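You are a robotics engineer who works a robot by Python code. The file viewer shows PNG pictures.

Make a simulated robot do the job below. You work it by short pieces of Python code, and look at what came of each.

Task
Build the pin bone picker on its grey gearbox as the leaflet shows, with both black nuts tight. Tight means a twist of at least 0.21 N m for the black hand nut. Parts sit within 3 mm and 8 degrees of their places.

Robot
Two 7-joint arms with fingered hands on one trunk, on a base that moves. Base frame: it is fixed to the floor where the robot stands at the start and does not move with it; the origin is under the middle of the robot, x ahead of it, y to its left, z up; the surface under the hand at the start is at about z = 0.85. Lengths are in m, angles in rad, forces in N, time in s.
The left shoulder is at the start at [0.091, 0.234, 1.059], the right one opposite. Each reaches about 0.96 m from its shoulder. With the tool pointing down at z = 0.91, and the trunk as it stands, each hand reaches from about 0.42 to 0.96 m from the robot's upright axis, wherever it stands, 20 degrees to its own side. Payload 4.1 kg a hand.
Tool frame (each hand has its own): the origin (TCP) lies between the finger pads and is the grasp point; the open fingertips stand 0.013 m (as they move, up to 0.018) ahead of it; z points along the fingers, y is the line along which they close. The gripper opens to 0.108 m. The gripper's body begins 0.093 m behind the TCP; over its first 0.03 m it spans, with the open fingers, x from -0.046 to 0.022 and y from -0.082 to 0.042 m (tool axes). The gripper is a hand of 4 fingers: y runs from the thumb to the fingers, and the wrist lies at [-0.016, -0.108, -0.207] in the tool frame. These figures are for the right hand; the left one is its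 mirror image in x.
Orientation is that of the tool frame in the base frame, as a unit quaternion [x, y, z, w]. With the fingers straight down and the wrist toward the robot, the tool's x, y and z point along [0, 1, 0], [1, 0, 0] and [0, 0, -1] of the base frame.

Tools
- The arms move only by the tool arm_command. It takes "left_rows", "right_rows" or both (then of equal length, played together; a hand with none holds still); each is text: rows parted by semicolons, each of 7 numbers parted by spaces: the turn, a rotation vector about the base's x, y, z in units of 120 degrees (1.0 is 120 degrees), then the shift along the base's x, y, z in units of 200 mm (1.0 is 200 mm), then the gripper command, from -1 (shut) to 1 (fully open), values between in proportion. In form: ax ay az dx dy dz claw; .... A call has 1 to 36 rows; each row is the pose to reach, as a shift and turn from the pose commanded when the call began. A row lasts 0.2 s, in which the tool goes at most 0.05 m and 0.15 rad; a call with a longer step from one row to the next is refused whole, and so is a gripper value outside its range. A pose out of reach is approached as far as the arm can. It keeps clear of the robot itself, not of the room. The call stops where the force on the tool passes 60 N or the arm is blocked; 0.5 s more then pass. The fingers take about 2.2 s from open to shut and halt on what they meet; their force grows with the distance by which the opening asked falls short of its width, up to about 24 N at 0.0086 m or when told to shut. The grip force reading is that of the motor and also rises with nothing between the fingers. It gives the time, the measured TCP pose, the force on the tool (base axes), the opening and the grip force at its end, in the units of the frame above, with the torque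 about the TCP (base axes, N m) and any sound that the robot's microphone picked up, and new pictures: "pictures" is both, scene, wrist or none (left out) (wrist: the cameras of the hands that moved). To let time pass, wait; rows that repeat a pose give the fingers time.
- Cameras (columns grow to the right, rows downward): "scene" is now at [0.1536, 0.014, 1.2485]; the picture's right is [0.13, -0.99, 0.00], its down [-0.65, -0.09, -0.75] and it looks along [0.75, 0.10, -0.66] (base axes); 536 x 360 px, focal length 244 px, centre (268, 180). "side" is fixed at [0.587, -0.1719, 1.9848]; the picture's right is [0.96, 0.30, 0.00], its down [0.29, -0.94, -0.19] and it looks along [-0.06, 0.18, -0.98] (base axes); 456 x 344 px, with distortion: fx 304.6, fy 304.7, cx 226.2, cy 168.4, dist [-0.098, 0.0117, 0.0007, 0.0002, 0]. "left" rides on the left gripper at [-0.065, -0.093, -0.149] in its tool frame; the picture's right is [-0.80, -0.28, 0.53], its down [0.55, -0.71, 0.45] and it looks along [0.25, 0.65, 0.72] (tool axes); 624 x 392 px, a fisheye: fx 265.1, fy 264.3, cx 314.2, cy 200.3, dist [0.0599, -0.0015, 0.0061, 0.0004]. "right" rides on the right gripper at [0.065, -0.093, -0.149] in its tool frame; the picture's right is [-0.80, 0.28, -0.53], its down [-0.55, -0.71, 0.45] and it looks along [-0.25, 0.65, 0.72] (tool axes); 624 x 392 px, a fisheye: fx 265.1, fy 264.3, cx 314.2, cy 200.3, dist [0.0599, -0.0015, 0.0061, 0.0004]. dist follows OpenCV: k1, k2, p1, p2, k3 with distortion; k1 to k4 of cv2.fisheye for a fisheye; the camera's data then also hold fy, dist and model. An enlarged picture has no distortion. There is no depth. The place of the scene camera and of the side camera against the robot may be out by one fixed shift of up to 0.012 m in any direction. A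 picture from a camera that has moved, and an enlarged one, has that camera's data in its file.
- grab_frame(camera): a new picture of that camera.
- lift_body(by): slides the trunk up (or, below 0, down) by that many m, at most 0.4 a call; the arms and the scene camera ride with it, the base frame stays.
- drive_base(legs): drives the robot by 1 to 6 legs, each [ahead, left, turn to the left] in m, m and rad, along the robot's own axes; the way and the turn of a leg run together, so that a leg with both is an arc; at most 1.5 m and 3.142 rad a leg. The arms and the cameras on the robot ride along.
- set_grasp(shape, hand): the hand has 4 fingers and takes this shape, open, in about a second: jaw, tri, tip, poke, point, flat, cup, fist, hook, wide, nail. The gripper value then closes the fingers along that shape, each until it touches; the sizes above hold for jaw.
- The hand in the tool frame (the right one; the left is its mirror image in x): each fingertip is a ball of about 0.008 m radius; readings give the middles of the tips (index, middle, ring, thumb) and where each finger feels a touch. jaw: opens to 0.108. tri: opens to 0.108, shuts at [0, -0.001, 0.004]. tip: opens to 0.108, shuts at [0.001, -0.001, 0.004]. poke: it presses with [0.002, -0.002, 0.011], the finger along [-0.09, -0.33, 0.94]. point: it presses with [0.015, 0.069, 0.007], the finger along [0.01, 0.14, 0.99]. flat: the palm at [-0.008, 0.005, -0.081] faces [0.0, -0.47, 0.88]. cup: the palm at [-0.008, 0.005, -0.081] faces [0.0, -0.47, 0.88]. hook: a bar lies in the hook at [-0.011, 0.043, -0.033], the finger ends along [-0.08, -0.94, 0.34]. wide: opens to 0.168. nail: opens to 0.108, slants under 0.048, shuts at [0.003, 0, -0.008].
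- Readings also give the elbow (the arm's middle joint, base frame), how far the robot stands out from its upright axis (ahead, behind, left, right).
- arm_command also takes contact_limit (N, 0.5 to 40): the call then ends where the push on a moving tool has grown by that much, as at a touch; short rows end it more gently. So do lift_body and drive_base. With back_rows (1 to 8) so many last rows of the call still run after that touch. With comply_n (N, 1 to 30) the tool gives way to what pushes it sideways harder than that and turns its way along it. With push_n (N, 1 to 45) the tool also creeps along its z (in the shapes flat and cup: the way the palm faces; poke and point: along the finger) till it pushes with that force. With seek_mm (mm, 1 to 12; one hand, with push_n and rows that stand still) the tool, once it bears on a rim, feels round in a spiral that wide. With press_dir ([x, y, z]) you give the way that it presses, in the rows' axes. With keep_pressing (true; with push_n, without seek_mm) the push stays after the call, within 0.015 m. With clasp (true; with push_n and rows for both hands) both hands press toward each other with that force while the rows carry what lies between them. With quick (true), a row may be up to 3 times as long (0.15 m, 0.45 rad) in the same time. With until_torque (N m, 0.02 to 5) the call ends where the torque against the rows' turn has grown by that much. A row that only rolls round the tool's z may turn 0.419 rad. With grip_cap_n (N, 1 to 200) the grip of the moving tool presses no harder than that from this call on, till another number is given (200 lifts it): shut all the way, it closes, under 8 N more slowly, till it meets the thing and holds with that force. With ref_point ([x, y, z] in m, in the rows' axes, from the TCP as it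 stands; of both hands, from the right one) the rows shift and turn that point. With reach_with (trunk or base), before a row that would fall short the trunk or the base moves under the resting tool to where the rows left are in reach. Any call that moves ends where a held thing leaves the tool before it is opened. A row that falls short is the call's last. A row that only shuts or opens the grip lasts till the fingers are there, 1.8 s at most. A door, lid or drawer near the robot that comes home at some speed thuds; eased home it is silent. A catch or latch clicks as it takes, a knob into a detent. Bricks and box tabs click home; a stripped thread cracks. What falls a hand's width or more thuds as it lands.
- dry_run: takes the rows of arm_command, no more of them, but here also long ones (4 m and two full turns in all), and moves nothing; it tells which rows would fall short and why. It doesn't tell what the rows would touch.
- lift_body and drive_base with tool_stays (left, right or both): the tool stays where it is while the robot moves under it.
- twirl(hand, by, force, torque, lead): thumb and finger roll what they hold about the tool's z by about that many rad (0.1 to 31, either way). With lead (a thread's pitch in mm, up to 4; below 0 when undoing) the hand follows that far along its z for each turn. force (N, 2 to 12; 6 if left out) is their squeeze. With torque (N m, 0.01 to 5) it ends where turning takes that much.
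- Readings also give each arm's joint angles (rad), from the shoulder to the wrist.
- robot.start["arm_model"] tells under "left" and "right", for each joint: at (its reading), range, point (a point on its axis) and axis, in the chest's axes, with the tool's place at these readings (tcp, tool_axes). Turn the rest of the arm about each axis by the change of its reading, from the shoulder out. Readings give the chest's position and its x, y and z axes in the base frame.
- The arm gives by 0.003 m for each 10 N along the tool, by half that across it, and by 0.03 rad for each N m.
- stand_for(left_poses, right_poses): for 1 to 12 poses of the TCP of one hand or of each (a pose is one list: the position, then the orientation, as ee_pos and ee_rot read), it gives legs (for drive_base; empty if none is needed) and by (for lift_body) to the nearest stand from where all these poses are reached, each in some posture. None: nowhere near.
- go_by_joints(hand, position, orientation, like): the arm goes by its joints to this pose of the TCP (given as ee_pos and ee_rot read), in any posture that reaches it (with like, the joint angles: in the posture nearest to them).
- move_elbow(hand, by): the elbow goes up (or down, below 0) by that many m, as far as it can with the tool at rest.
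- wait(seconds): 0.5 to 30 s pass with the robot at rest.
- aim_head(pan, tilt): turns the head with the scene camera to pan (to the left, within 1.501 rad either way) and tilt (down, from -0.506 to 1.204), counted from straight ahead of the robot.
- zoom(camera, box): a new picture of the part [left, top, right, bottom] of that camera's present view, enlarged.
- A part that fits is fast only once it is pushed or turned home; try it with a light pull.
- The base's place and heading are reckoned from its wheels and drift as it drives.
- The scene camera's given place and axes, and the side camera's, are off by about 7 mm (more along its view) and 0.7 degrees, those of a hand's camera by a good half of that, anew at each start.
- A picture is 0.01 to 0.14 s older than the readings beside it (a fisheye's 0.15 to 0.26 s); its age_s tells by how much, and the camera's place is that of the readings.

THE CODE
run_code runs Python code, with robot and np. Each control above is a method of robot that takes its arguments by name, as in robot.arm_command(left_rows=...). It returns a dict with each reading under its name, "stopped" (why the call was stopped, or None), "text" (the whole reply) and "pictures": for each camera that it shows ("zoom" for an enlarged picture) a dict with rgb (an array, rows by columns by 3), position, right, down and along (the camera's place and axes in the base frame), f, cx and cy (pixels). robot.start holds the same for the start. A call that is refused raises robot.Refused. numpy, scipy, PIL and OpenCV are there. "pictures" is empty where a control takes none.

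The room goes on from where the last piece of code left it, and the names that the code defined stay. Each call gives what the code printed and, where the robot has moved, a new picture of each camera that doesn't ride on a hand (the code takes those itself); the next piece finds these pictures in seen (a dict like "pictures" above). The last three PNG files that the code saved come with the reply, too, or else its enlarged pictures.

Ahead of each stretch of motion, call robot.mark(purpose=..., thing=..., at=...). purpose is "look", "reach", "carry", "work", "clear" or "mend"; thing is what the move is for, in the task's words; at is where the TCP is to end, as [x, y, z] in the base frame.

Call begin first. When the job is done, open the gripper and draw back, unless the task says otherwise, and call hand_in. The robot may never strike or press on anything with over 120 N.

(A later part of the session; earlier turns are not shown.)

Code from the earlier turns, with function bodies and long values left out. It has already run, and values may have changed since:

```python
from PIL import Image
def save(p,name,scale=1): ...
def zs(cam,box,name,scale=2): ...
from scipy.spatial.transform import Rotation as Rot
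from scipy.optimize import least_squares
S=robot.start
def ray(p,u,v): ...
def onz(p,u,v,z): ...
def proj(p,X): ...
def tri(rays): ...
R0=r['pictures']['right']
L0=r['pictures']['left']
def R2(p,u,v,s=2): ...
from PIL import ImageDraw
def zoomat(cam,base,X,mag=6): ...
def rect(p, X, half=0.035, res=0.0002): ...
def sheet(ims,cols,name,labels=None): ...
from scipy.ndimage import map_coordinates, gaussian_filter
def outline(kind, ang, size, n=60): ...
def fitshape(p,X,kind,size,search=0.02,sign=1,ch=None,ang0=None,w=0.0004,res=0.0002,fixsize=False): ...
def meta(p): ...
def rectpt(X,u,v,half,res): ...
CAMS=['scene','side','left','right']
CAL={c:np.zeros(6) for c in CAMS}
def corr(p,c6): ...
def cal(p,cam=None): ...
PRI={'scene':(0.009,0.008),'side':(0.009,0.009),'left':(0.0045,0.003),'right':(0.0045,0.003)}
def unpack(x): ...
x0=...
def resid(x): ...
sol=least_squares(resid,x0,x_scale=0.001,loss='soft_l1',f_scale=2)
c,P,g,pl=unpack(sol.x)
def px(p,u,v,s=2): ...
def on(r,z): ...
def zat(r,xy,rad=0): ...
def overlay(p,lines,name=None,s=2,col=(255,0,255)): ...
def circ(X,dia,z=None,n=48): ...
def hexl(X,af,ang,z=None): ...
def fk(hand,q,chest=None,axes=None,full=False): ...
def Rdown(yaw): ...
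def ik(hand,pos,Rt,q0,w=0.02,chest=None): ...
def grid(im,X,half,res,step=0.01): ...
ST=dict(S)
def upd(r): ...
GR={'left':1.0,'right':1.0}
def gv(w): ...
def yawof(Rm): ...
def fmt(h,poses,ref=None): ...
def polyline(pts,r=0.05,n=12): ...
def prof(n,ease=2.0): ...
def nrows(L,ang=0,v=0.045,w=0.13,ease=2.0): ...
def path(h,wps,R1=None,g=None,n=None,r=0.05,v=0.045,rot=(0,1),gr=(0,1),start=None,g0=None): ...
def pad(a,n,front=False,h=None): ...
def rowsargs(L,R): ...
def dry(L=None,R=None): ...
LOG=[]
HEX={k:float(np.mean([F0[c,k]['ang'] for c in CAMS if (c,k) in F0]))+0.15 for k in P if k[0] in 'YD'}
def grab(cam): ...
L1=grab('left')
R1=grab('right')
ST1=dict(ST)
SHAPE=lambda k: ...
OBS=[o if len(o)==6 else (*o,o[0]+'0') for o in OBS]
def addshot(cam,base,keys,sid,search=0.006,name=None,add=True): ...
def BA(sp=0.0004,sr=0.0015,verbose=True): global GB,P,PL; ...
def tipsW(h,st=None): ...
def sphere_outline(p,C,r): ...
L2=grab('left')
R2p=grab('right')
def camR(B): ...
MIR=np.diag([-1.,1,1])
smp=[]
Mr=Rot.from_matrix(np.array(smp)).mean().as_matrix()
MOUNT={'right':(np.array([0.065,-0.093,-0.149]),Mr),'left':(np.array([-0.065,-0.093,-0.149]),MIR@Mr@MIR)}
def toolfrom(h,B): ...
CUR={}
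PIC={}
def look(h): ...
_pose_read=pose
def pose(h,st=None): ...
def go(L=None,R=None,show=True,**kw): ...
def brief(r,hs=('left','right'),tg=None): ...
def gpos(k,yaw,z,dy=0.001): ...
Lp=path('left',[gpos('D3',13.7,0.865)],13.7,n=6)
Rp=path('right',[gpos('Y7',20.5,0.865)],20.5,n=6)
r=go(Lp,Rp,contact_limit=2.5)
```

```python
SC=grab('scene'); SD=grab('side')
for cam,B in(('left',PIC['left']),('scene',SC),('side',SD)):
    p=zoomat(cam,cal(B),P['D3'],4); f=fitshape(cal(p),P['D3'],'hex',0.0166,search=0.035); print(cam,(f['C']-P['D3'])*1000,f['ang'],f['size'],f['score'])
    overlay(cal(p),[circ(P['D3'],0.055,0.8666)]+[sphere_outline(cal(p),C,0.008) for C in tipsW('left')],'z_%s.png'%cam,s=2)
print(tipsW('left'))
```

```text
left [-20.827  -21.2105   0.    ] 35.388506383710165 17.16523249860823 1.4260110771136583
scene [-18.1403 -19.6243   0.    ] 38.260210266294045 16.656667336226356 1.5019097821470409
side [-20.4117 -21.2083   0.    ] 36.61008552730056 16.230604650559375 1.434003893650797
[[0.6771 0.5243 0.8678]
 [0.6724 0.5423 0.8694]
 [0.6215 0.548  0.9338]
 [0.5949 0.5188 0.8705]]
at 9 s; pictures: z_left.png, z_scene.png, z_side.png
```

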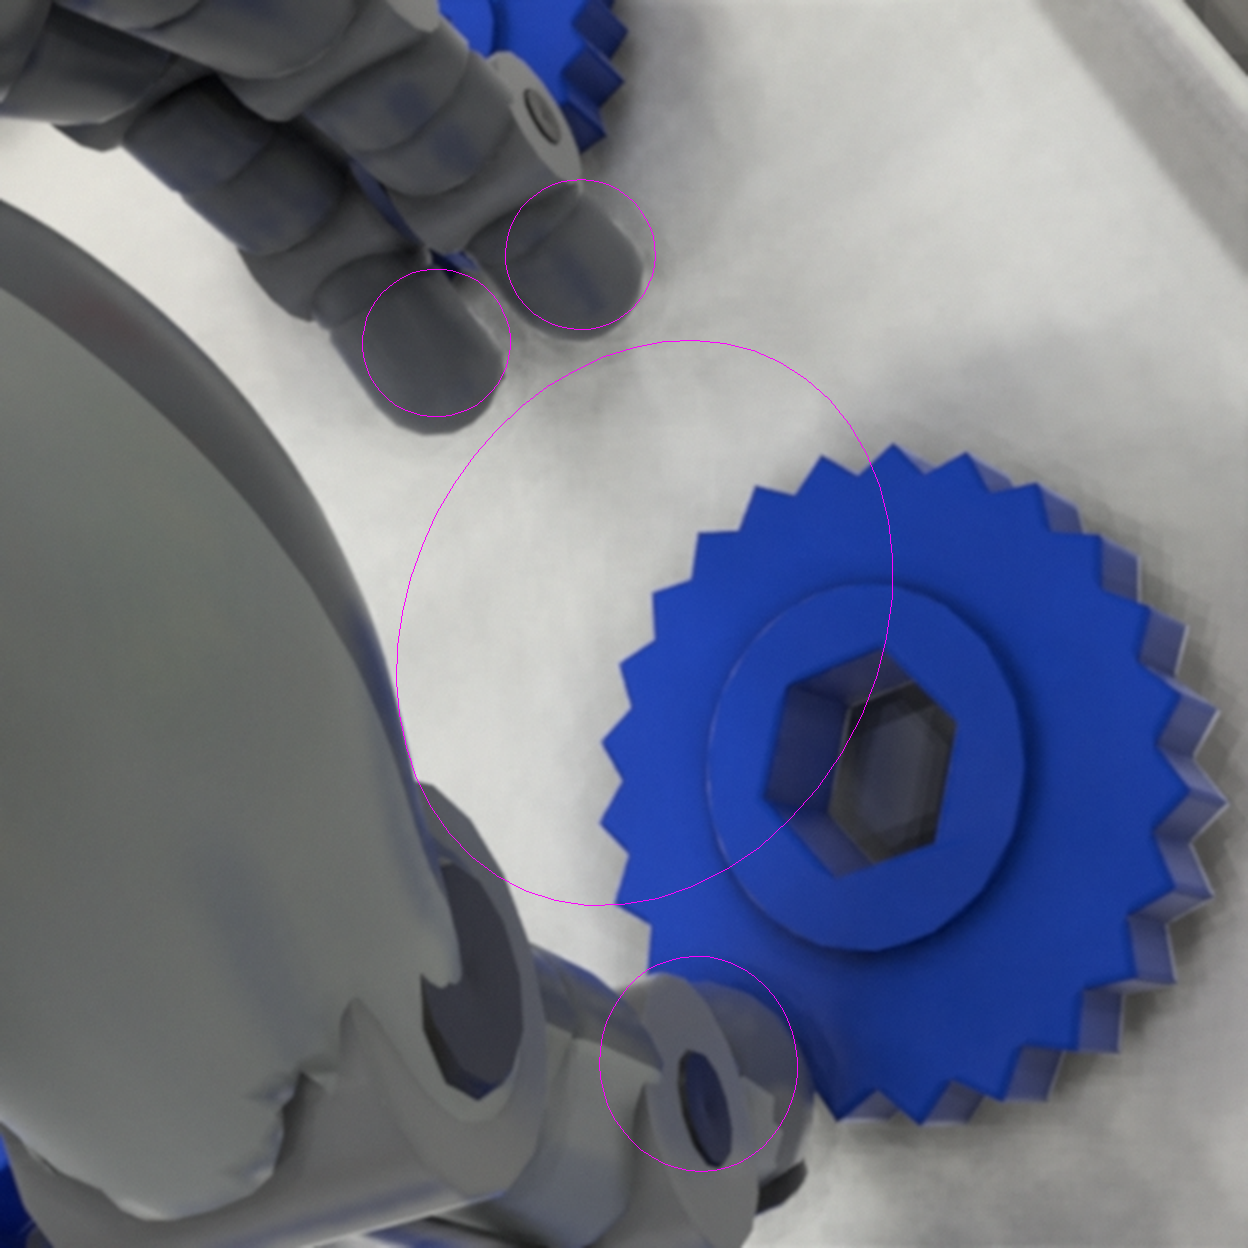

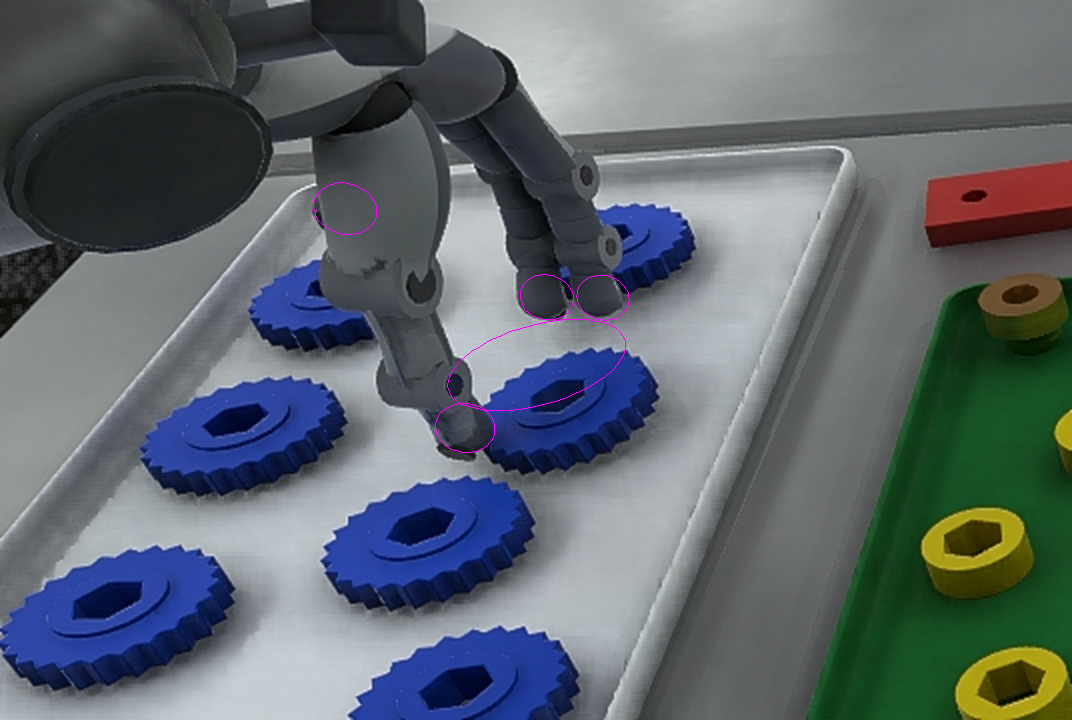

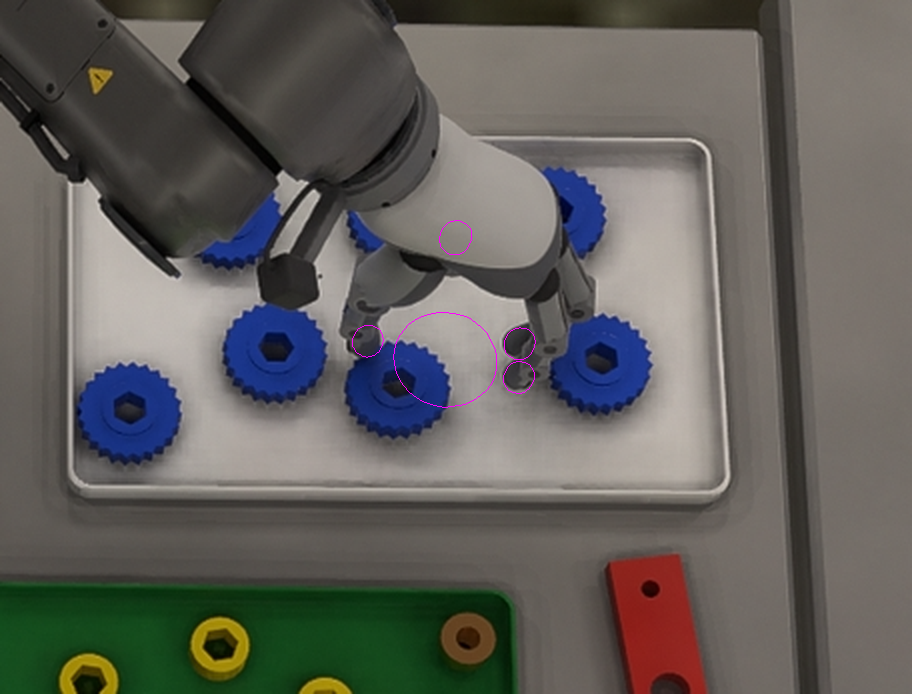

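```python
D3n=P['D3']+[-0.0195,-0.0205,0]
robot.mark(purpose='mend',thing='blue disc',at=[float(D3n[0]),float(D3n[1]),0.869])
p0=pose('left')[0]
Lp=path('left',[p0+[0,0,0.024],np.r_[D3n[:2],0.895]],38,gv(0.076),n=8,rot=(0.3,1),gr=(0.25,0.9),r=0.012)
r=go(Lp,None)
SC=grab('scene')
for cam,B in(('left',PIC['left']),('scene',SC)):
    p=zoomat(cam,cal(B),D3n,4); f=fitshape(cal(p),D3n,'hex',0.0166,search=0.012); print(cam,f['C'],f['ang'],f['size'],f['score'])
    overlay(cal(p),[circ(f['C'],0.055,0.8666)]+[sphere_outline(cal(p),C,0.008) for C in tipsW('left')],'z_%s.png'%cam,s=2)
addshot('left',PIC['left'],['D2','D4','Ph1','Ph2','Ph4','B2','Y5'],'left3',add=False);
```

```text
t 11.4 stopped: None chest z 1.043
left [0.6174 0.5019 0.8959] err [-0.2 -0.9  0.9] yaw 38.1 tilt [0.37 0.07] F [-0.2, -0.2, -0.7] M [0.0, -0.02, 0.01] w 0.0761 gf 0.1 elb [0.22 0.6  1.04]
left [0.6161 0.4991 0.8681] 34.22696874031704 16.93214471600802 1.6674984030863214
scene [0.6182 0.5003 0.8681] 31.640556719161264 16.502724168236185 1.7435655847096063
left3 D2 [-2.03 -1.69] 16.3 16.84 2.13
left3 D4 [-2.28 -0.59] 49.7 16.53 2.2
left3 Ph1 [-1.22 -0.02] 0.9 9.4 2.35
left3 Ph2 [-0.79  0.12] 59.9 20.69 1.76
left3 Ph4 [0.25 0.34] 1.6 9.24 2.1
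left3 B2 [-0.62 -0.68] 1.4 12.64 1.57
left3 Y5 [-0.2  -0.77] 9.5 16.59 2.67
at 11 s; pictures: scene, side, z_left.png, z_scene.png
```

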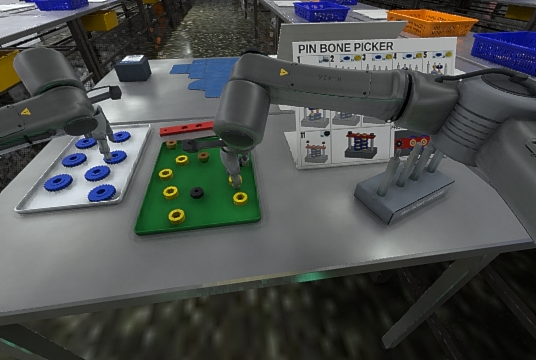

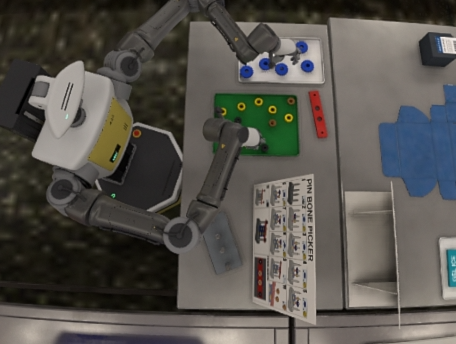

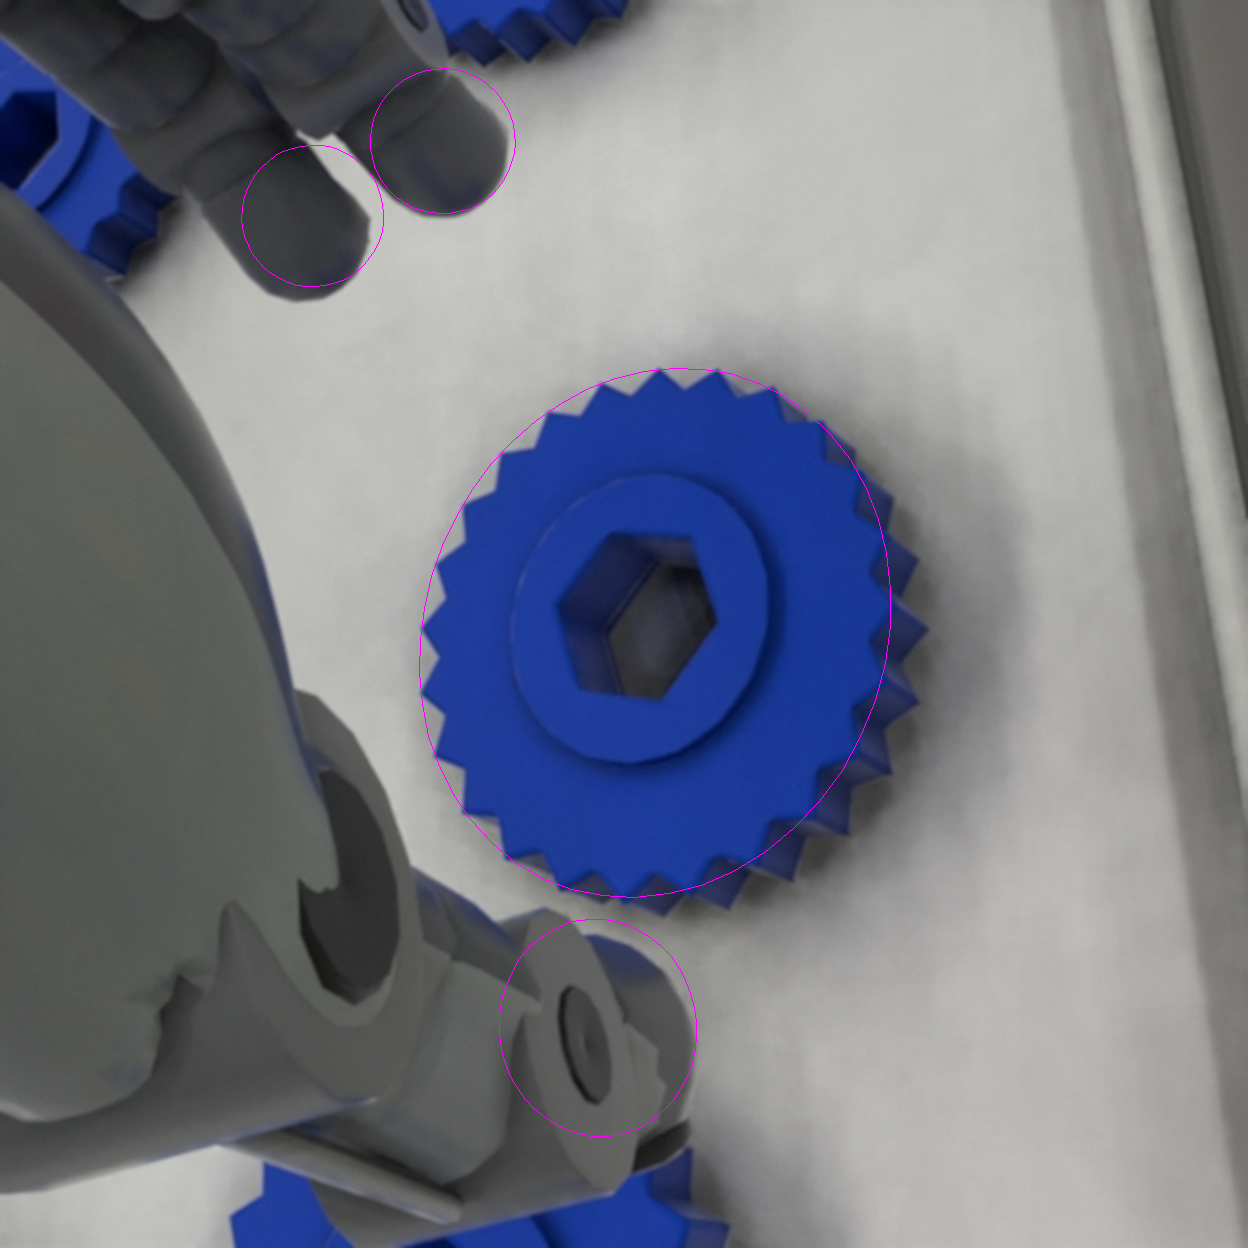

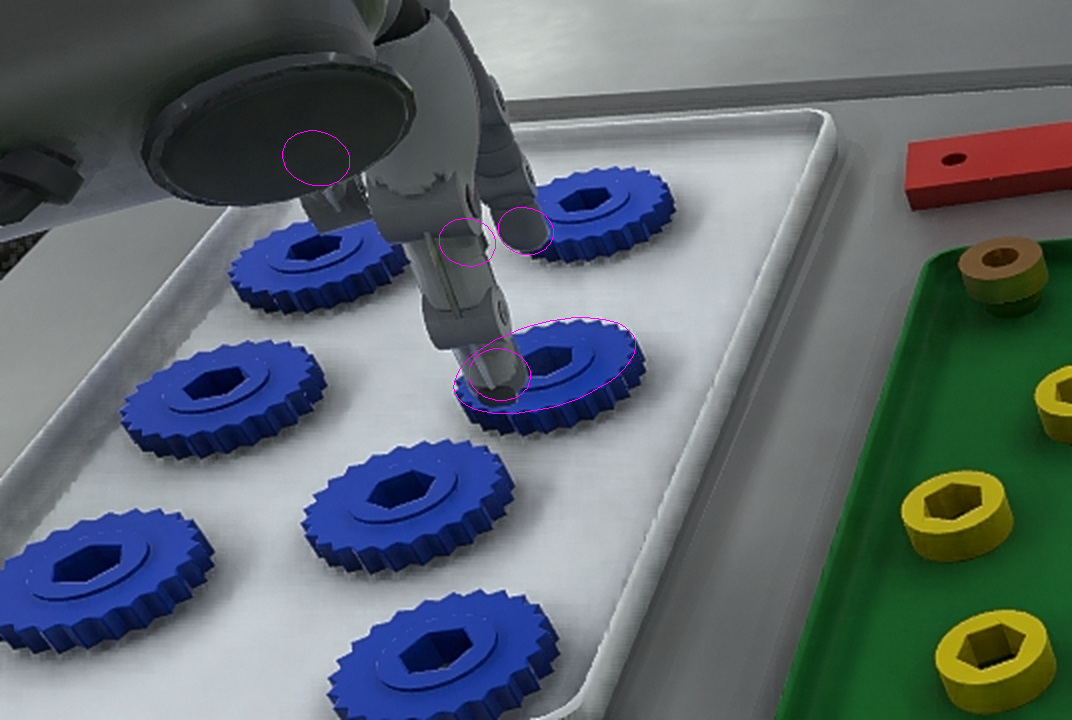

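```python
old=PIC['left']; look('left'); print(old['age_s'],PIC['left']['age_s'],old['position'],PIC['left']['position'],yawof(CUR['left'][1]),CUR['left'][0])
P['D3']=np.array([0.6175,0.5005,P['D3'][2]])
addshot('left',PIC['left'],['D3','D2','D4','Ph1','Ph2','Ph4','B2','Y5'],'left3',add=False,name='z1.png');
```

```text
0.202 0.202 [0.5833 0.3932 1.0446] [0.5833 0.3932 1.0446] 38.06778318983586 [0.6174 0.5019 0.8959]
left3 D3 [-1.5  -1.54] 34.6 16.99 1.76
left3 D2 [-2.03 -1.69] 16.3 16.84 2.13
left3 D4 [-2.28 -0.59] 49.6 16.53 2.26
left3 Ph1 [-1.22 -0.02] 1.2 9.4 2.32
left3 Ph2 [-0.8   0.12] 59.9 20.69 1.77
left3 Ph4 [0.25 0.33] 2.1 9.25 2.12
left3 B2 [-0.61 -0.69] 1.4 12.63 1.56
left3 Y5 [-0.2  -0.77] 9.6 16.59 2.67
at 11 s; pictures: z1.png
```

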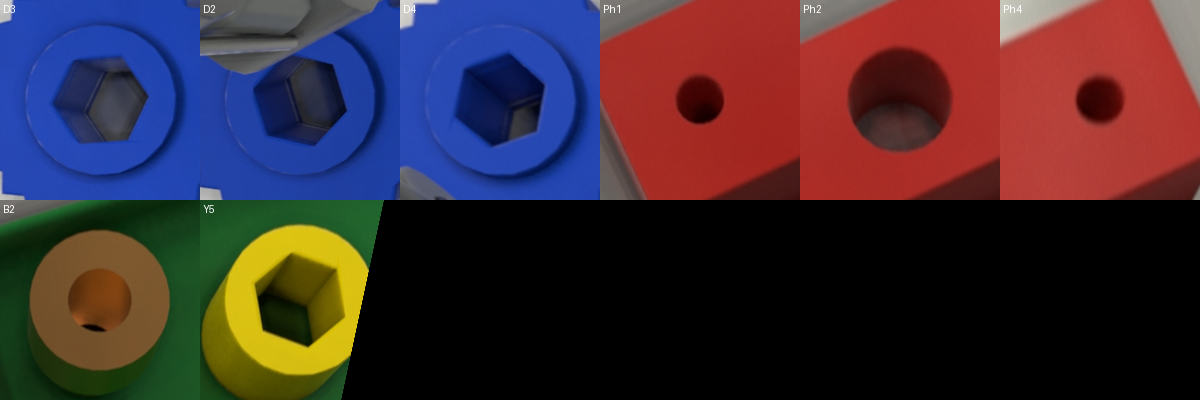

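```python
HEX['D3']=33.9
OBS=[o for o in OBS]  # old D3 observations keep their own point
D3pos=np.array([0.6172,0.5002,0.8681])
robot.mark(purpose='reach',thing='blue disc and yellow spacer',at=[0.617,0.5,0.869])
tl=D3pos[:2]-Rdown(38)[:2,1]*0.001; tr_=gpos('Y7',20.5,0)[:2]
zsq=[0.893,0.889,0.885,0.881,0.877,0.874,0.872,0.870,0.8685,0.867,0.8655]
Lp=[(np.r_[tl,z],Rdown(38),GR['left']) for z in zsq]
Rp=[(np.r_[tr_,min(z,0.8713)],Rdown(20.5),GR['right']) for z in zsq]
r=go(Lp,Rp,contact_limit=2.5)
print(ST['left_fingertips'],ST['right_fingertips'])
for h,nm in(('left','z1.png'),('right','z2.png')): save(zoomat(h,PIC[h],pose(h)[0],4),nm,1.3)
```

```text
t 14.2 stopped: stopped in row 11 (right hand): the force on the tool changed by as much as was asked; the commanded pose now lies on the row's line, as far along as the tool got chest z 1.043
left [0.6182 0.4978 0.8674] err [ 1.8 -1.8  1.9] yaw 37.6 tilt [-0.27  0.07] F [-1.0, -0.3, 2.3] M [0.08, -0.07, 0.03] w 0.0768 gf 0.0 elb [0.22 0.6  1.03]
right [0.5708 0.1587 0.8667] err [-0.7  1.   1.2] yaw 20.5 tilt [ 0.18 -0.04] F [-0.3, 0.3, 0.7] M [0.01, 0.01, 0.0] w 0.0414 gf 0.0 elb [ 0.48 -0.23  1.1 ]
  > left_touch: [-, [0.0122, 0.0458, 0.0134], -, -]
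  > right_touch: [-, [-0.0134, 0.0268, 0.013], -, -]
  > stopped in row 11 (right hand): the force on the tool changed by as much as was asked; the commanded pose now lies on the row's line, as far along as the tool got
[[-0.0089, 0.0459, 0.005], [0.0099, 0.0464, 0.0038], [0.0265, -0.0082, -0.0603], [0.0045, -0.0458, 0.003]] [[0.0088, 0.027, 0.0042], [-0.0097, 0.027, 0.0035], [-0.0272, -0.0082, -0.0587], [-0.0019, -0.0278, 0.0034]]
at 14 s; pictures: scene, side, z1.png, z2.png
```

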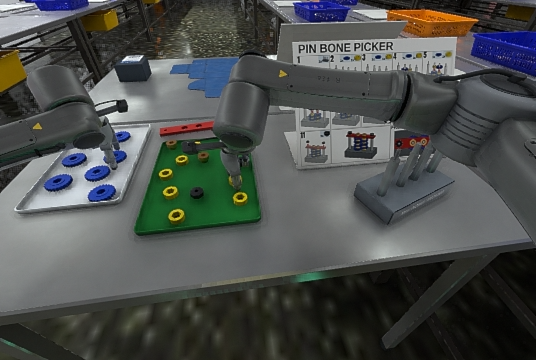

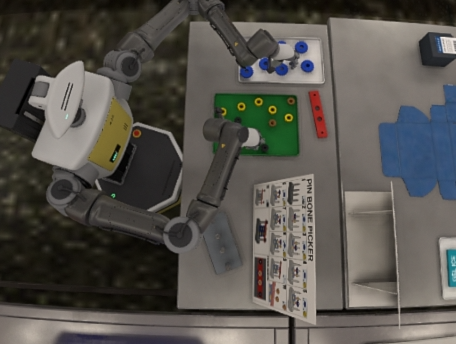

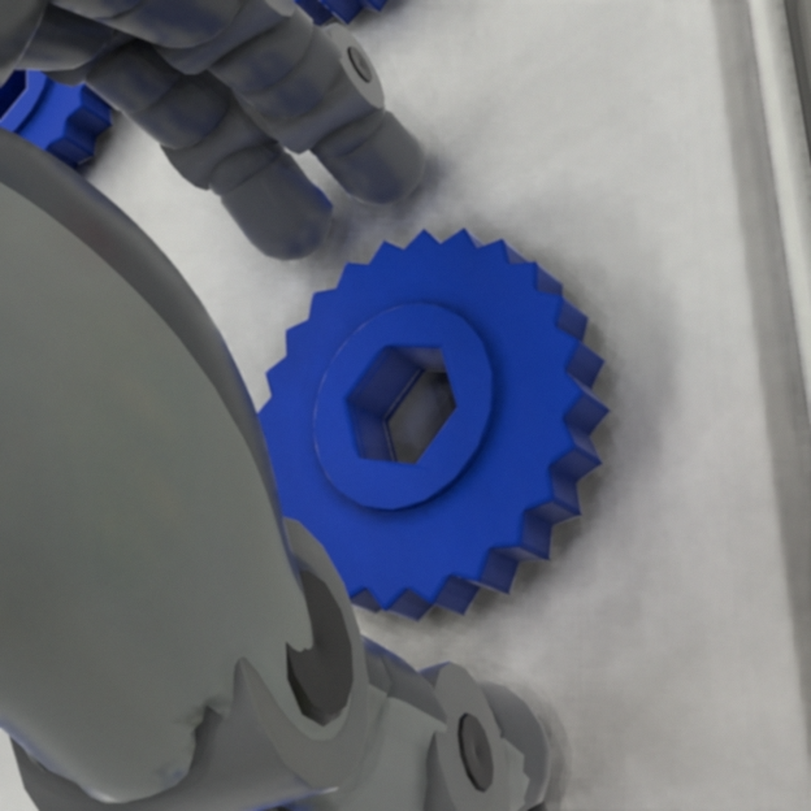

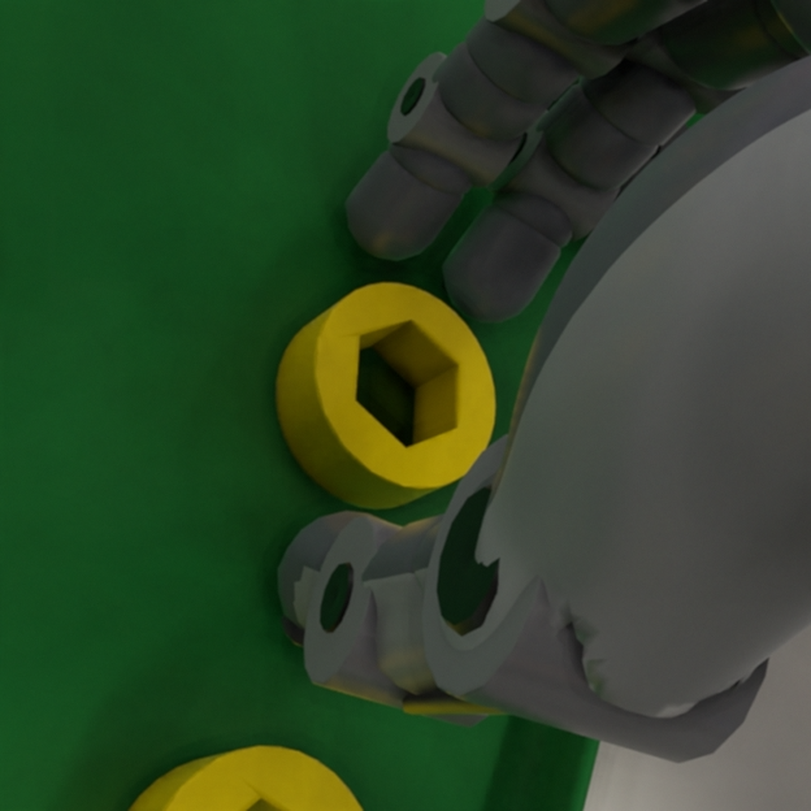

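```python
pl0,Rl0=pose('left'); pr0,Rr0=pose('right')
Lp=[(pl0+[0,0,0.001],Rl0,GR['left']),(pl0+[0,0,0.001],Rl0,-1)]
Rp=[(pr0+[0,0,0.001],Rr0,GR['right']),(pr0+[0,0,0.001],Rr0,-1)]
r=go(Lp,Rp,grip_cap_n=10)
print(ST['left_fingertips'],ST['right_fingertips'])
for h,nm in(('left','z1.png'),('right','z2.png')): save(zoomat(h,PIC[h],pose(h)[0],4),nm,1.3)
```

```text
t 16.1 stopped: None chest z 1.043
left [0.6181 0.4997 0.8672] err [-0.1  1.9 -1.2] yaw 37.6 tilt [-0.33 -0.15] F [-0.7, 0.5, -0.5] M [0.01, 0.01, 0.03] w 0.049 gf 10.0 elb [0.21 0.6  1.03]
right [0.5711 0.157  0.8681] err [ 0.2 -1.7  0.5] yaw 20.4 tilt [ 0.17 -0.18] F [-0.8, -0.3, 0.3] M [0.05, -0.02, 0.01] w 0.0231 gf 8.6 elb [ 0.48 -0.23  1.1 ]
  > left_touch: [[-0.0078, 0.0253, 0.005], [0.0072, 0.0266, 0.0034], -, [0.0022, -0.0275, 0.0031]]
  > right_touch: [[0.0076, 0.0123, 0.0043], [-0.0063, 0.0124, 0.0038], -, [-0.0001, -0.015, 0.003]]
[[-0.0096, 0.032, 0.0049], [0.0102, 0.0305, 0.0046], [0.0276, -0.0081, -0.0617], [0.0027, -0.0341, 0.0031]] [[0.0091, 0.017, 0.0047], [-0.0091, 0.0184, 0.0044], [-0.027, -0.0076, -0.0649], [-0.0008, -0.0215, 0.0036]]
at 16 s; pictures: scene, side, z1.png, z2.png
```

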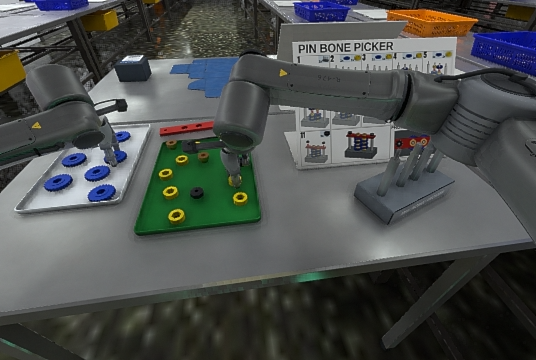

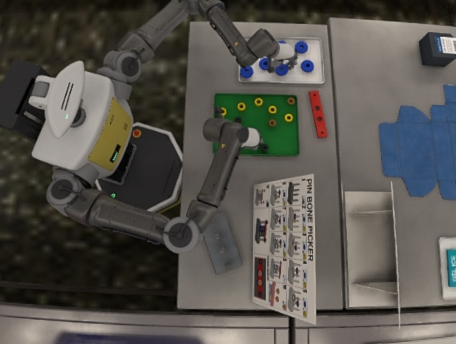

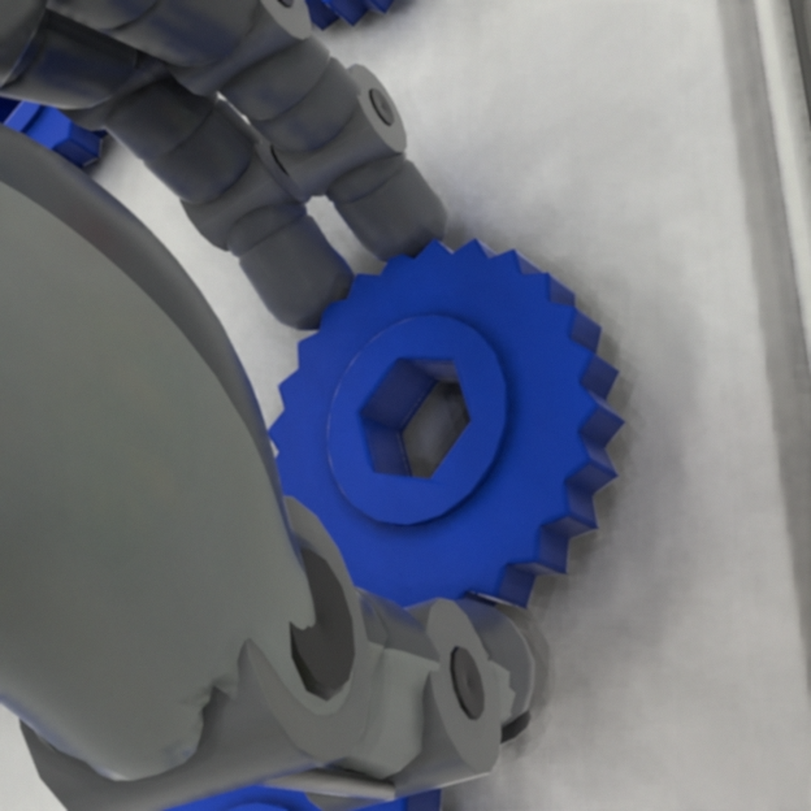

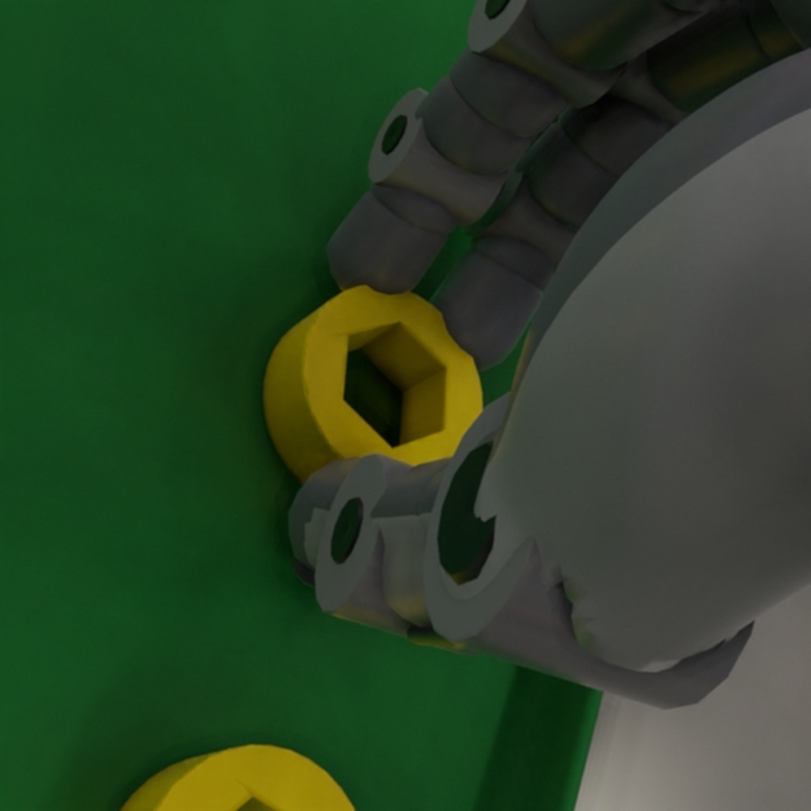

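```python
# --- add shots, floor prior
P['D3']=D3pos.copy()
addshot('left',PIC['left'],['D4','Ph1','Ph2','Ph3','Ph4','B2','Y5','Y4'],'left4')
addshot('right',PIC['right'],['Y1','Y2','Y3','Y4','Y5','N1','B2'],'right4');
def BA(sp=0.0008,sr=0.003,verbose=True):
    global P,GB,PL,SO
    sids=sorted({o[5] for o in OBS if o[0] in('left','right')})
    n0=len(x0); xi=np.r_[sol.x[:n0],np.zeros(6*len(sids))]
    groups={}
    for cam,m,k,uv,s,sid in OBS:
        d=np.array([(uv[0]-m['cx'])/m['f'],(uv[1]-m['cy'])/m['f'],1]); groups.setdefault(sid,[cam,m,[]])[2].append((k,d/np.linalg.norm(d),s))
    def res(x):
        c,P_,g,pl=unpack(x[:n0]); r=[]; so={s:x[n0+6*i:n0+6*i+6] for i,s in enumerate(sids)}
        for sid,(cam,m,lst) in groups.items():
            q=corr(m,c[cam])
            if sid in so:  # pose noise about the TCP
                tp=toolfrom(cam,m)[0]; dR=Rot.from_rotvec(so[sid][:3]).as_matrix()
                o=tp+dR@(q['position']-tp)+so[sid][3:]; Rm=dR@np.stack([q['right'],q['down'],q['along']],1)
            else: o=q['position']; Rm=np.stack([q['right'],q['down'],q['along']],1)
            V=(np.array([P_[k] for k,_,_ in lst])-o)@Rm; D=np.array([d for _,d,_ in lst]); s=np.array([s for _,_,s in lst])
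            r+=list(((V-D*(V*D).sum(1)[:,None])*1000/s[:,None]).ravel())
        for cam in CAMS: r+=list(c[cam][:3]/PRI[cam][0])+list(c[cam][3:]/PRI[cam][1])
        for s in sids: r+=list(so[s][:3]/sr)+list(so[s][3:]/sp)
        r+=[(P_['Y1'][2]-0.866)/0.0003,(g[4]-0.08)/0.0001,(g[3]-0.0225)/0.0001]
        return np.array(r)
    s=least_squares(res,xi,x_scale=0.001,loss='soft_l1',f_scale=2)
    c,P_,g,pl=unpack(s.x[:n0]); sol.x=s.x[:n0]
    CAL.update(c); old=P; P=P_; GB=g; PL=pl; SO={sd:s.x[n0+6*i:n0+6*i+6] for i,sd in enumerate(sids)}
    if verbose:
        print('rms',np.sqrt((s.fun**2).mean()))
        for cam in CAMS: print(cam,np.degrees(c[cam][:3]),c[cam][3:]*1000)
        for sd,v in SO.items(): print(sd,np.degrees(v[:3]).round(3),(v[3:]*1000).round(2))
        for k in ['Y7','D2','SA','Ph2']: print(k,P[k],(P[k]-old[k])*1000)
        print(g,np.degrees(g[2])); print(np.sqrt(np.diag(np.linalg.inv(s.jac.T@s.jac)))[24:41]*1000)
BA()
def intool(h,p):
    # camera data expressed in a level frame fixed to the tool: X = tool y, Y = tool x, Z = -tool z
    t,M=MOUNT[h]; A=np.array([[0,1,0],[1,0,0],[0,0,-1.]]); q=dict(p); q['position']=A@t; q['right'],q['down'],q['along']=(A@M).T
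    return corr(q,CAL[h])
ims=[]
for h,sid in(('left','left4'),('right','right4')):
    tp=pose(h)[0]+SO[sid][3:]; z0=0.866-tp[2]
    p=zoomat(h,cal(PIC[h]),pose(h)[0],6); q=intool(h,p)
    f=fitshape(q,np.array([0,0,z0]),'hex',0.0166,search=0.005); print(h,tp,z0,f)
    ims.append(rect(q,f['C'],0.032,0.0001))
sheet(ims,2,'z1.png')
```

```text
left4 D4 [-1.22 -2.69] 49.1 16.42 2.32
left4 Ph1 [-1.57 -1.6 ] 2.1 9.35 2.37
left4 Ph2 [-1.59 -1.17] 2.3 20.53 1.82
left4 Ph3 [-1.41 -0.96] 1.7 20.36 1.73
left4 Ph4 [-1.6  -0.62] 1.9 9.2 2.13
left4 B2 [-0.81 -1.  ] 2.5 12.6 1.57
left4 Y5 [-0.74 -0.78] 9.4 16.38 2.48
left4 Y4 [-0.41 -0.64] 21.2 16.31 2.08
right4 Y1 [ 0.34 -0.56] 2.1 16.36 2.57
right4 Y2 [-0.24 -1.16] 8.5 16.39 2.61
right4 Y3 [-0.79 -1.61] 27.8 16.41 2.33
right4 Y4 [-1.49 -1.69] 20.6 16.42 2.32
right4 Y5 [-2.34 -1.67] 9.4 16.38 2.35
right4 N1 [-0.31 -0.5 ] 1.0 8.54 2.34
right4 B2 [-2.3  -2.35] 2.2 12.4 1.96
rms 0.2721255653232442
scene [ 0.01   -0.376  -0.2607] [-2.5902  5.5655 -4.5168]
side [ 0.0688  0.3329 -0.173 ] [-2.1641  2.9732 -0.9251]
left [ 0.0092 -0.1561 -0.3109] [ 1.2567 -2.5647  0.4393]
right [-0.1037 -0.153   0.2161] [1.2371 0.8278 3.5655]
left0 [-0.04   0.039  0.05 ] [ 0.11 -0.13 -0.04]
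left1 [ 0.004 -0.029  0.036] [-0.23 -0.23 -0.48]
left4 [ 0.065 -0.033  0.045] [0.14 0.29 0.53]
right0 [ 0.007  0.135 -0.088] [-0.6  -0.21 -0.06]
right1 [ 0.053 -0.016  0.003] [ 0.59  0.18 -0.63]
right4 [ 0.062 -0.018  0.029] [0.06 0.11 0.53]
Y7 [0.5737 0.1572 0.866 ] [ 1.2509 -0.7546 -2.0508]
D2 [0.5506 0.5024 0.866 ] [ 1.573  -0.0431 -2.0798]
SA [ 0.5739 -0.2098  0.9972] [ 0.8105 -1.4851 -1.7013]
Ph2 [0.7997 0.3792 0.8597] [ 1.9395 -0.5714 -2.0688]
[ 0.5873 -0.2279 -0.9333  0.0225  0.08    0.9972  1.0019] -53.475014703330736
[0.2975 0.4347 0.3849 0.3492 0.3782 1.8846 1.5819 3.4381 0.0553 0.0862 0.7183 0.7323 1.5101 1.716  2.8648 1.3902 1.3761]
left [0.6182 0.5    0.8677] -0.0017458111386968733 {'C': array([-0.0009, -0.001 , -0.0017]), 'ang': np.float64(57.50473088126398), 'size': np.float64(17.111501778147492), 'score': np.float64(1.4903595669964755), 'uv': array([328.2957, 310.8528])}
right [0.5711 0.1571 0.8686] -0.0026471492008476316 {'C': array([ 0.0019, -0.    , -0.0026]), 'ang': np.float64(14.810001862413806), 'size': np.float64(16.560596860587218), 'score': np.float64(2.240256743387988), 'uv': array([305.4994, 298.2532])}
at 16 s; pictures: z1.png
```

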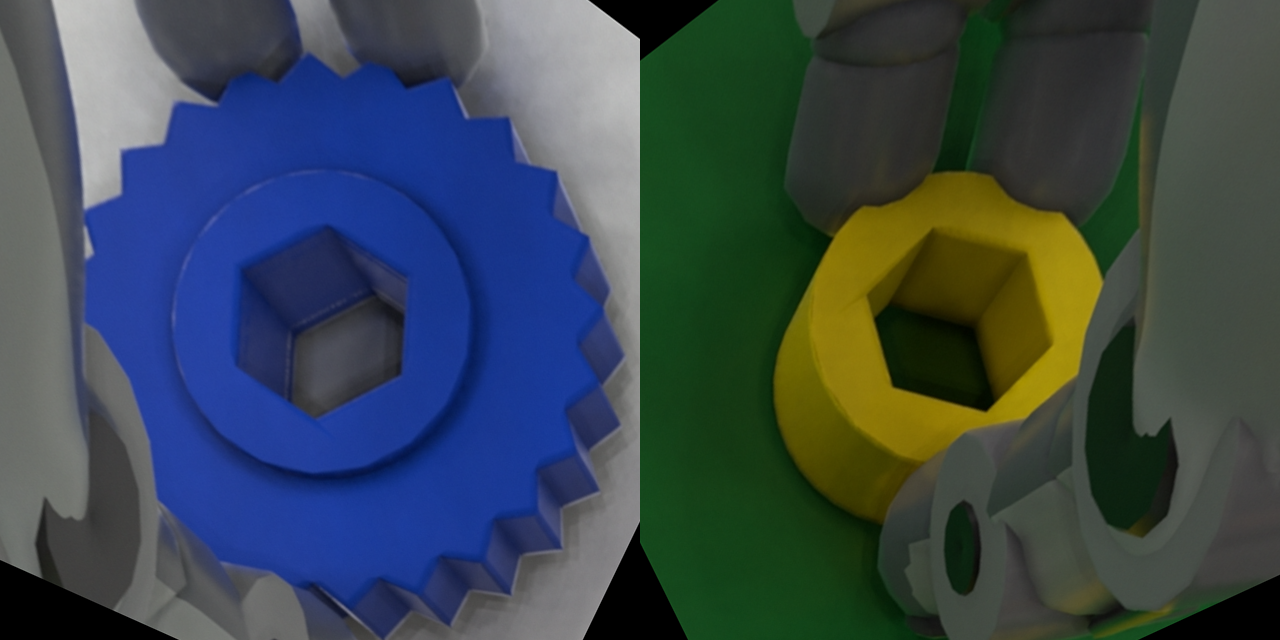

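```python
def e_hex(af,z,sides=range(6),n=8,ang=0.):
    pts=[];tn=[]
    for k in sides:
        a=ang+np.pi/6+k*np.pi/3; nn=np.array([np.cos(a),np.sin(a),0]); t=np.array([-nn[1],nn[0],0])
        for s in np.linspace(-0.38,0.38,n): pts.append(nn*af/2+t*s*af/np.sqrt(3)+[0,0,z]); tn.append(t)
    return np.array(pts),np.array(tn)
def e_circ(d,z,n=60,c=(0,0),a0=0,a1=2*np.pi):
    a=np.linspace(a0,a1,n,endpoint=False)
    return np.stack([c[0]+d/2*np.cos(a),c[1]+d/2*np.sin(a),np.full(n,z)],1),np.stack([-np.sin(a),np.cos(a),0*a],1)
def edge_meas(img,p,X,T,rng):
    uv=proj(p,X); t=proj(p,X+T*1e-4)-uv; t/=np.linalg.norm(t,axis=1)[:,None]; nrm=np.stack([t[:,1],-t[:,0]],1)
    s=np.arange(-rng,rng+0.01,0.25); prof_=0
    for o in(-1.5,0,1.5):
        q=uv[:,None]+s[None,:,None]*nrm[:,None]+o*t[:,None]
        prof_=prof_+np.stack([map_coordinates(img[...,c],[q[...,1],q[...,0]],order=1,mode='nearest') for c in range(3)],-1)/3
    gmag=np.linalg.norm(np.gradient(prof_,0.25,axis=1),axis=2)
    i=(gmag*np.exp(-0.5*(s/(rng*0.9))**2))[:,2:-2].argmax(1)+2; k=np.arange(len(i))
    a,b,c=gmag[k,i-2],gmag[k,i],gmag[k,i+2]; off=np.clip(0.5*(a-c)/np.minimum(a-2*b+c,-1e-6),-1,1)*0.5
    H,W=img.shape[:2]; ins=(uv[:,0]>3)&(uv[:,0]<W-4)&(uv[:,1]>3)&(uv[:,1]<H-4)
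    return uv+(s[i]+off)[:,None]*nrm,nrm,b*ins
def prep(p): return np.stack([gaussian_filter(p['rgb'][...,c].astype(float),0.9) for c in range(3)],-1)
def fit6(views,model,x0_,prior,rngs=(5,3,2),gmin=1.2,draw=None):
    # x = pos(3), tilt about X, tilt about Y, yaw ; model(view,R,pos)->points,tangents in part frame
    x=np.array(x0_,float); imgs=[prep(p) for p in views]
    RR=lambda x:Rot.from_rotvec([x[3],x[4],0]).as_matrix()@Rot.from_rotvec([0,0,x[5]]).as_matrix()
    for rng in rngs:
        Ms=[]
        for p,img in zip(views,imgs):
            Xp,Tp=model(p,RR(x),x[:3]); m,nrm,gm=edge_meas(img,p,Xp@RR(x).T+x[:3],Tp@RR(x).T,rng); ok_=gm>gmin
            Ms.append((p,Xp[ok_],m[ok_],nrm[ok_]))
        def res(y):
            r=[((proj(p,Xp@RR(y).T+y[:3])-m)*nrm).sum(1)/0.4 for p,Xp,m,nrm in Ms]
            return np.concatenate(r+[(y-np.array(x0_))/np.array(prior)*0.999])
        nd=sum(len(M[1]) for M in Ms)
        def loss(z):
            rho=np.stack([np.log1p(z),1/(1+z),-1/(1+z)**2]); rho[:,nd:]=np.stack([z[nd:],np.ones(6),np.zeros(6)]); return rho
        s=least_squares(res,x,x_scale=[1e-3]*3+[1e-2]*3,loss=loss,f_scale=1.0); x=s.x
    inl=np.abs(s.fun[:nd])<2
    pics=[]
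    if draw:
        k0=0
        for p,Xp,m,nrm in Ms:
            im=Image.fromarray(p['rgb']).resize((p['rgb'].shape[1]*2,p['rgb'].shape[0]*2),Image.LANCZOS); D=ImageDraw.Draw(im)
            uv=proj(p,Xp@RR(x).T+x[:3])*2+0.5
            for j,a in enumerate(uv): D.ellipse([a[0]-1,a[1]-1,a[0]+1,a[1]+1],fill=(255,0,255) if inl[k0+j] else (255,0,0))
            k0+=len(uv); c=uv.mean(0); w=draw
            pics.append(np.array(im.crop((int(c[0]-w),int(c[1]-w),int(c[0]+w),int(c[1]+w)))))
    return x,int(inl.sum()),nd,pics
def m_ring(af):
    def model(p,Rm,pos):
        a=[e_hex(af,0),e_circ(0.030,0)]
        v=Rm.T@(p['position']-pos); v=v/v[2]
        X,T=e_hex(af,-0.012); Y=X[:,:2]+v[:2]*0.012
        ns=np.array([[np.cos(np.pi/6+k*np.pi/3),np.sin(np.pi/6+k*np.pi/3)] for k in range(6)])
        vis=(Y@ns.T).max(1)<af/2-0.0008; a.append((X[vis],T[vis]))
        return np.vstack([i[0] for i in a]),np.vstack([i[1] for i in a])
    return model
AF={'Y':0.0166,'D':0.0169}
def held(h,kind,z0,draw=260,zs_=0.002):
    p=zoomat(h,cal(PIC[h]),pose(h)[0],6); q=intool(h,p)
    f=fitshape(q,np.array([0,0,z0]),'hex',AF[kind],search=0.006)
    x,ni,nd,pics=fit6([q],m_ring(AF[kind]),[*f['C'],0,0,np.radians(f['ang'])],[0.003,0.003,zs_,0.06,0.06,0.1],draw=draw)
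    print(h,'held: fwd,left,up mm',(x[:3]*1000).round(2),'tilt',np.degrees(x[3:5]).round(1),'hex',round(np.degrees(x[5])%60,1),'inl',ni,nd,'| flat fit',(f['C']*1000).round(2),round(f['ang'],1),round(f['size'],2))
    return x,pics[0],f
xl,a,_=held('left','D',-0.0017); xr,b,_=held('right','Y',-0.0026); sheet([a,b],2,'z1.png')
HEXS=(np.degrees(GB[2])+90)%60; print(HEXS)
```

```text
left held: fwd,left,up mm [-0.68 -0.87 -2.26] tilt [-0.8 -1.1] hex 56.5 inl 112 122 | flat fit [-0.9  -1.03 -1.7 ] 57.4 17.12
right held: fwd,left,up mm [ 1.61  0.17 -2.19] tilt [0.2 1. ] hex 15.4 inl 71 112 | flat fit [ 1.89 -0.01 -2.6 ] 14.9 16.56
36.524985296669264
at 16 s; pictures: z1.png
```

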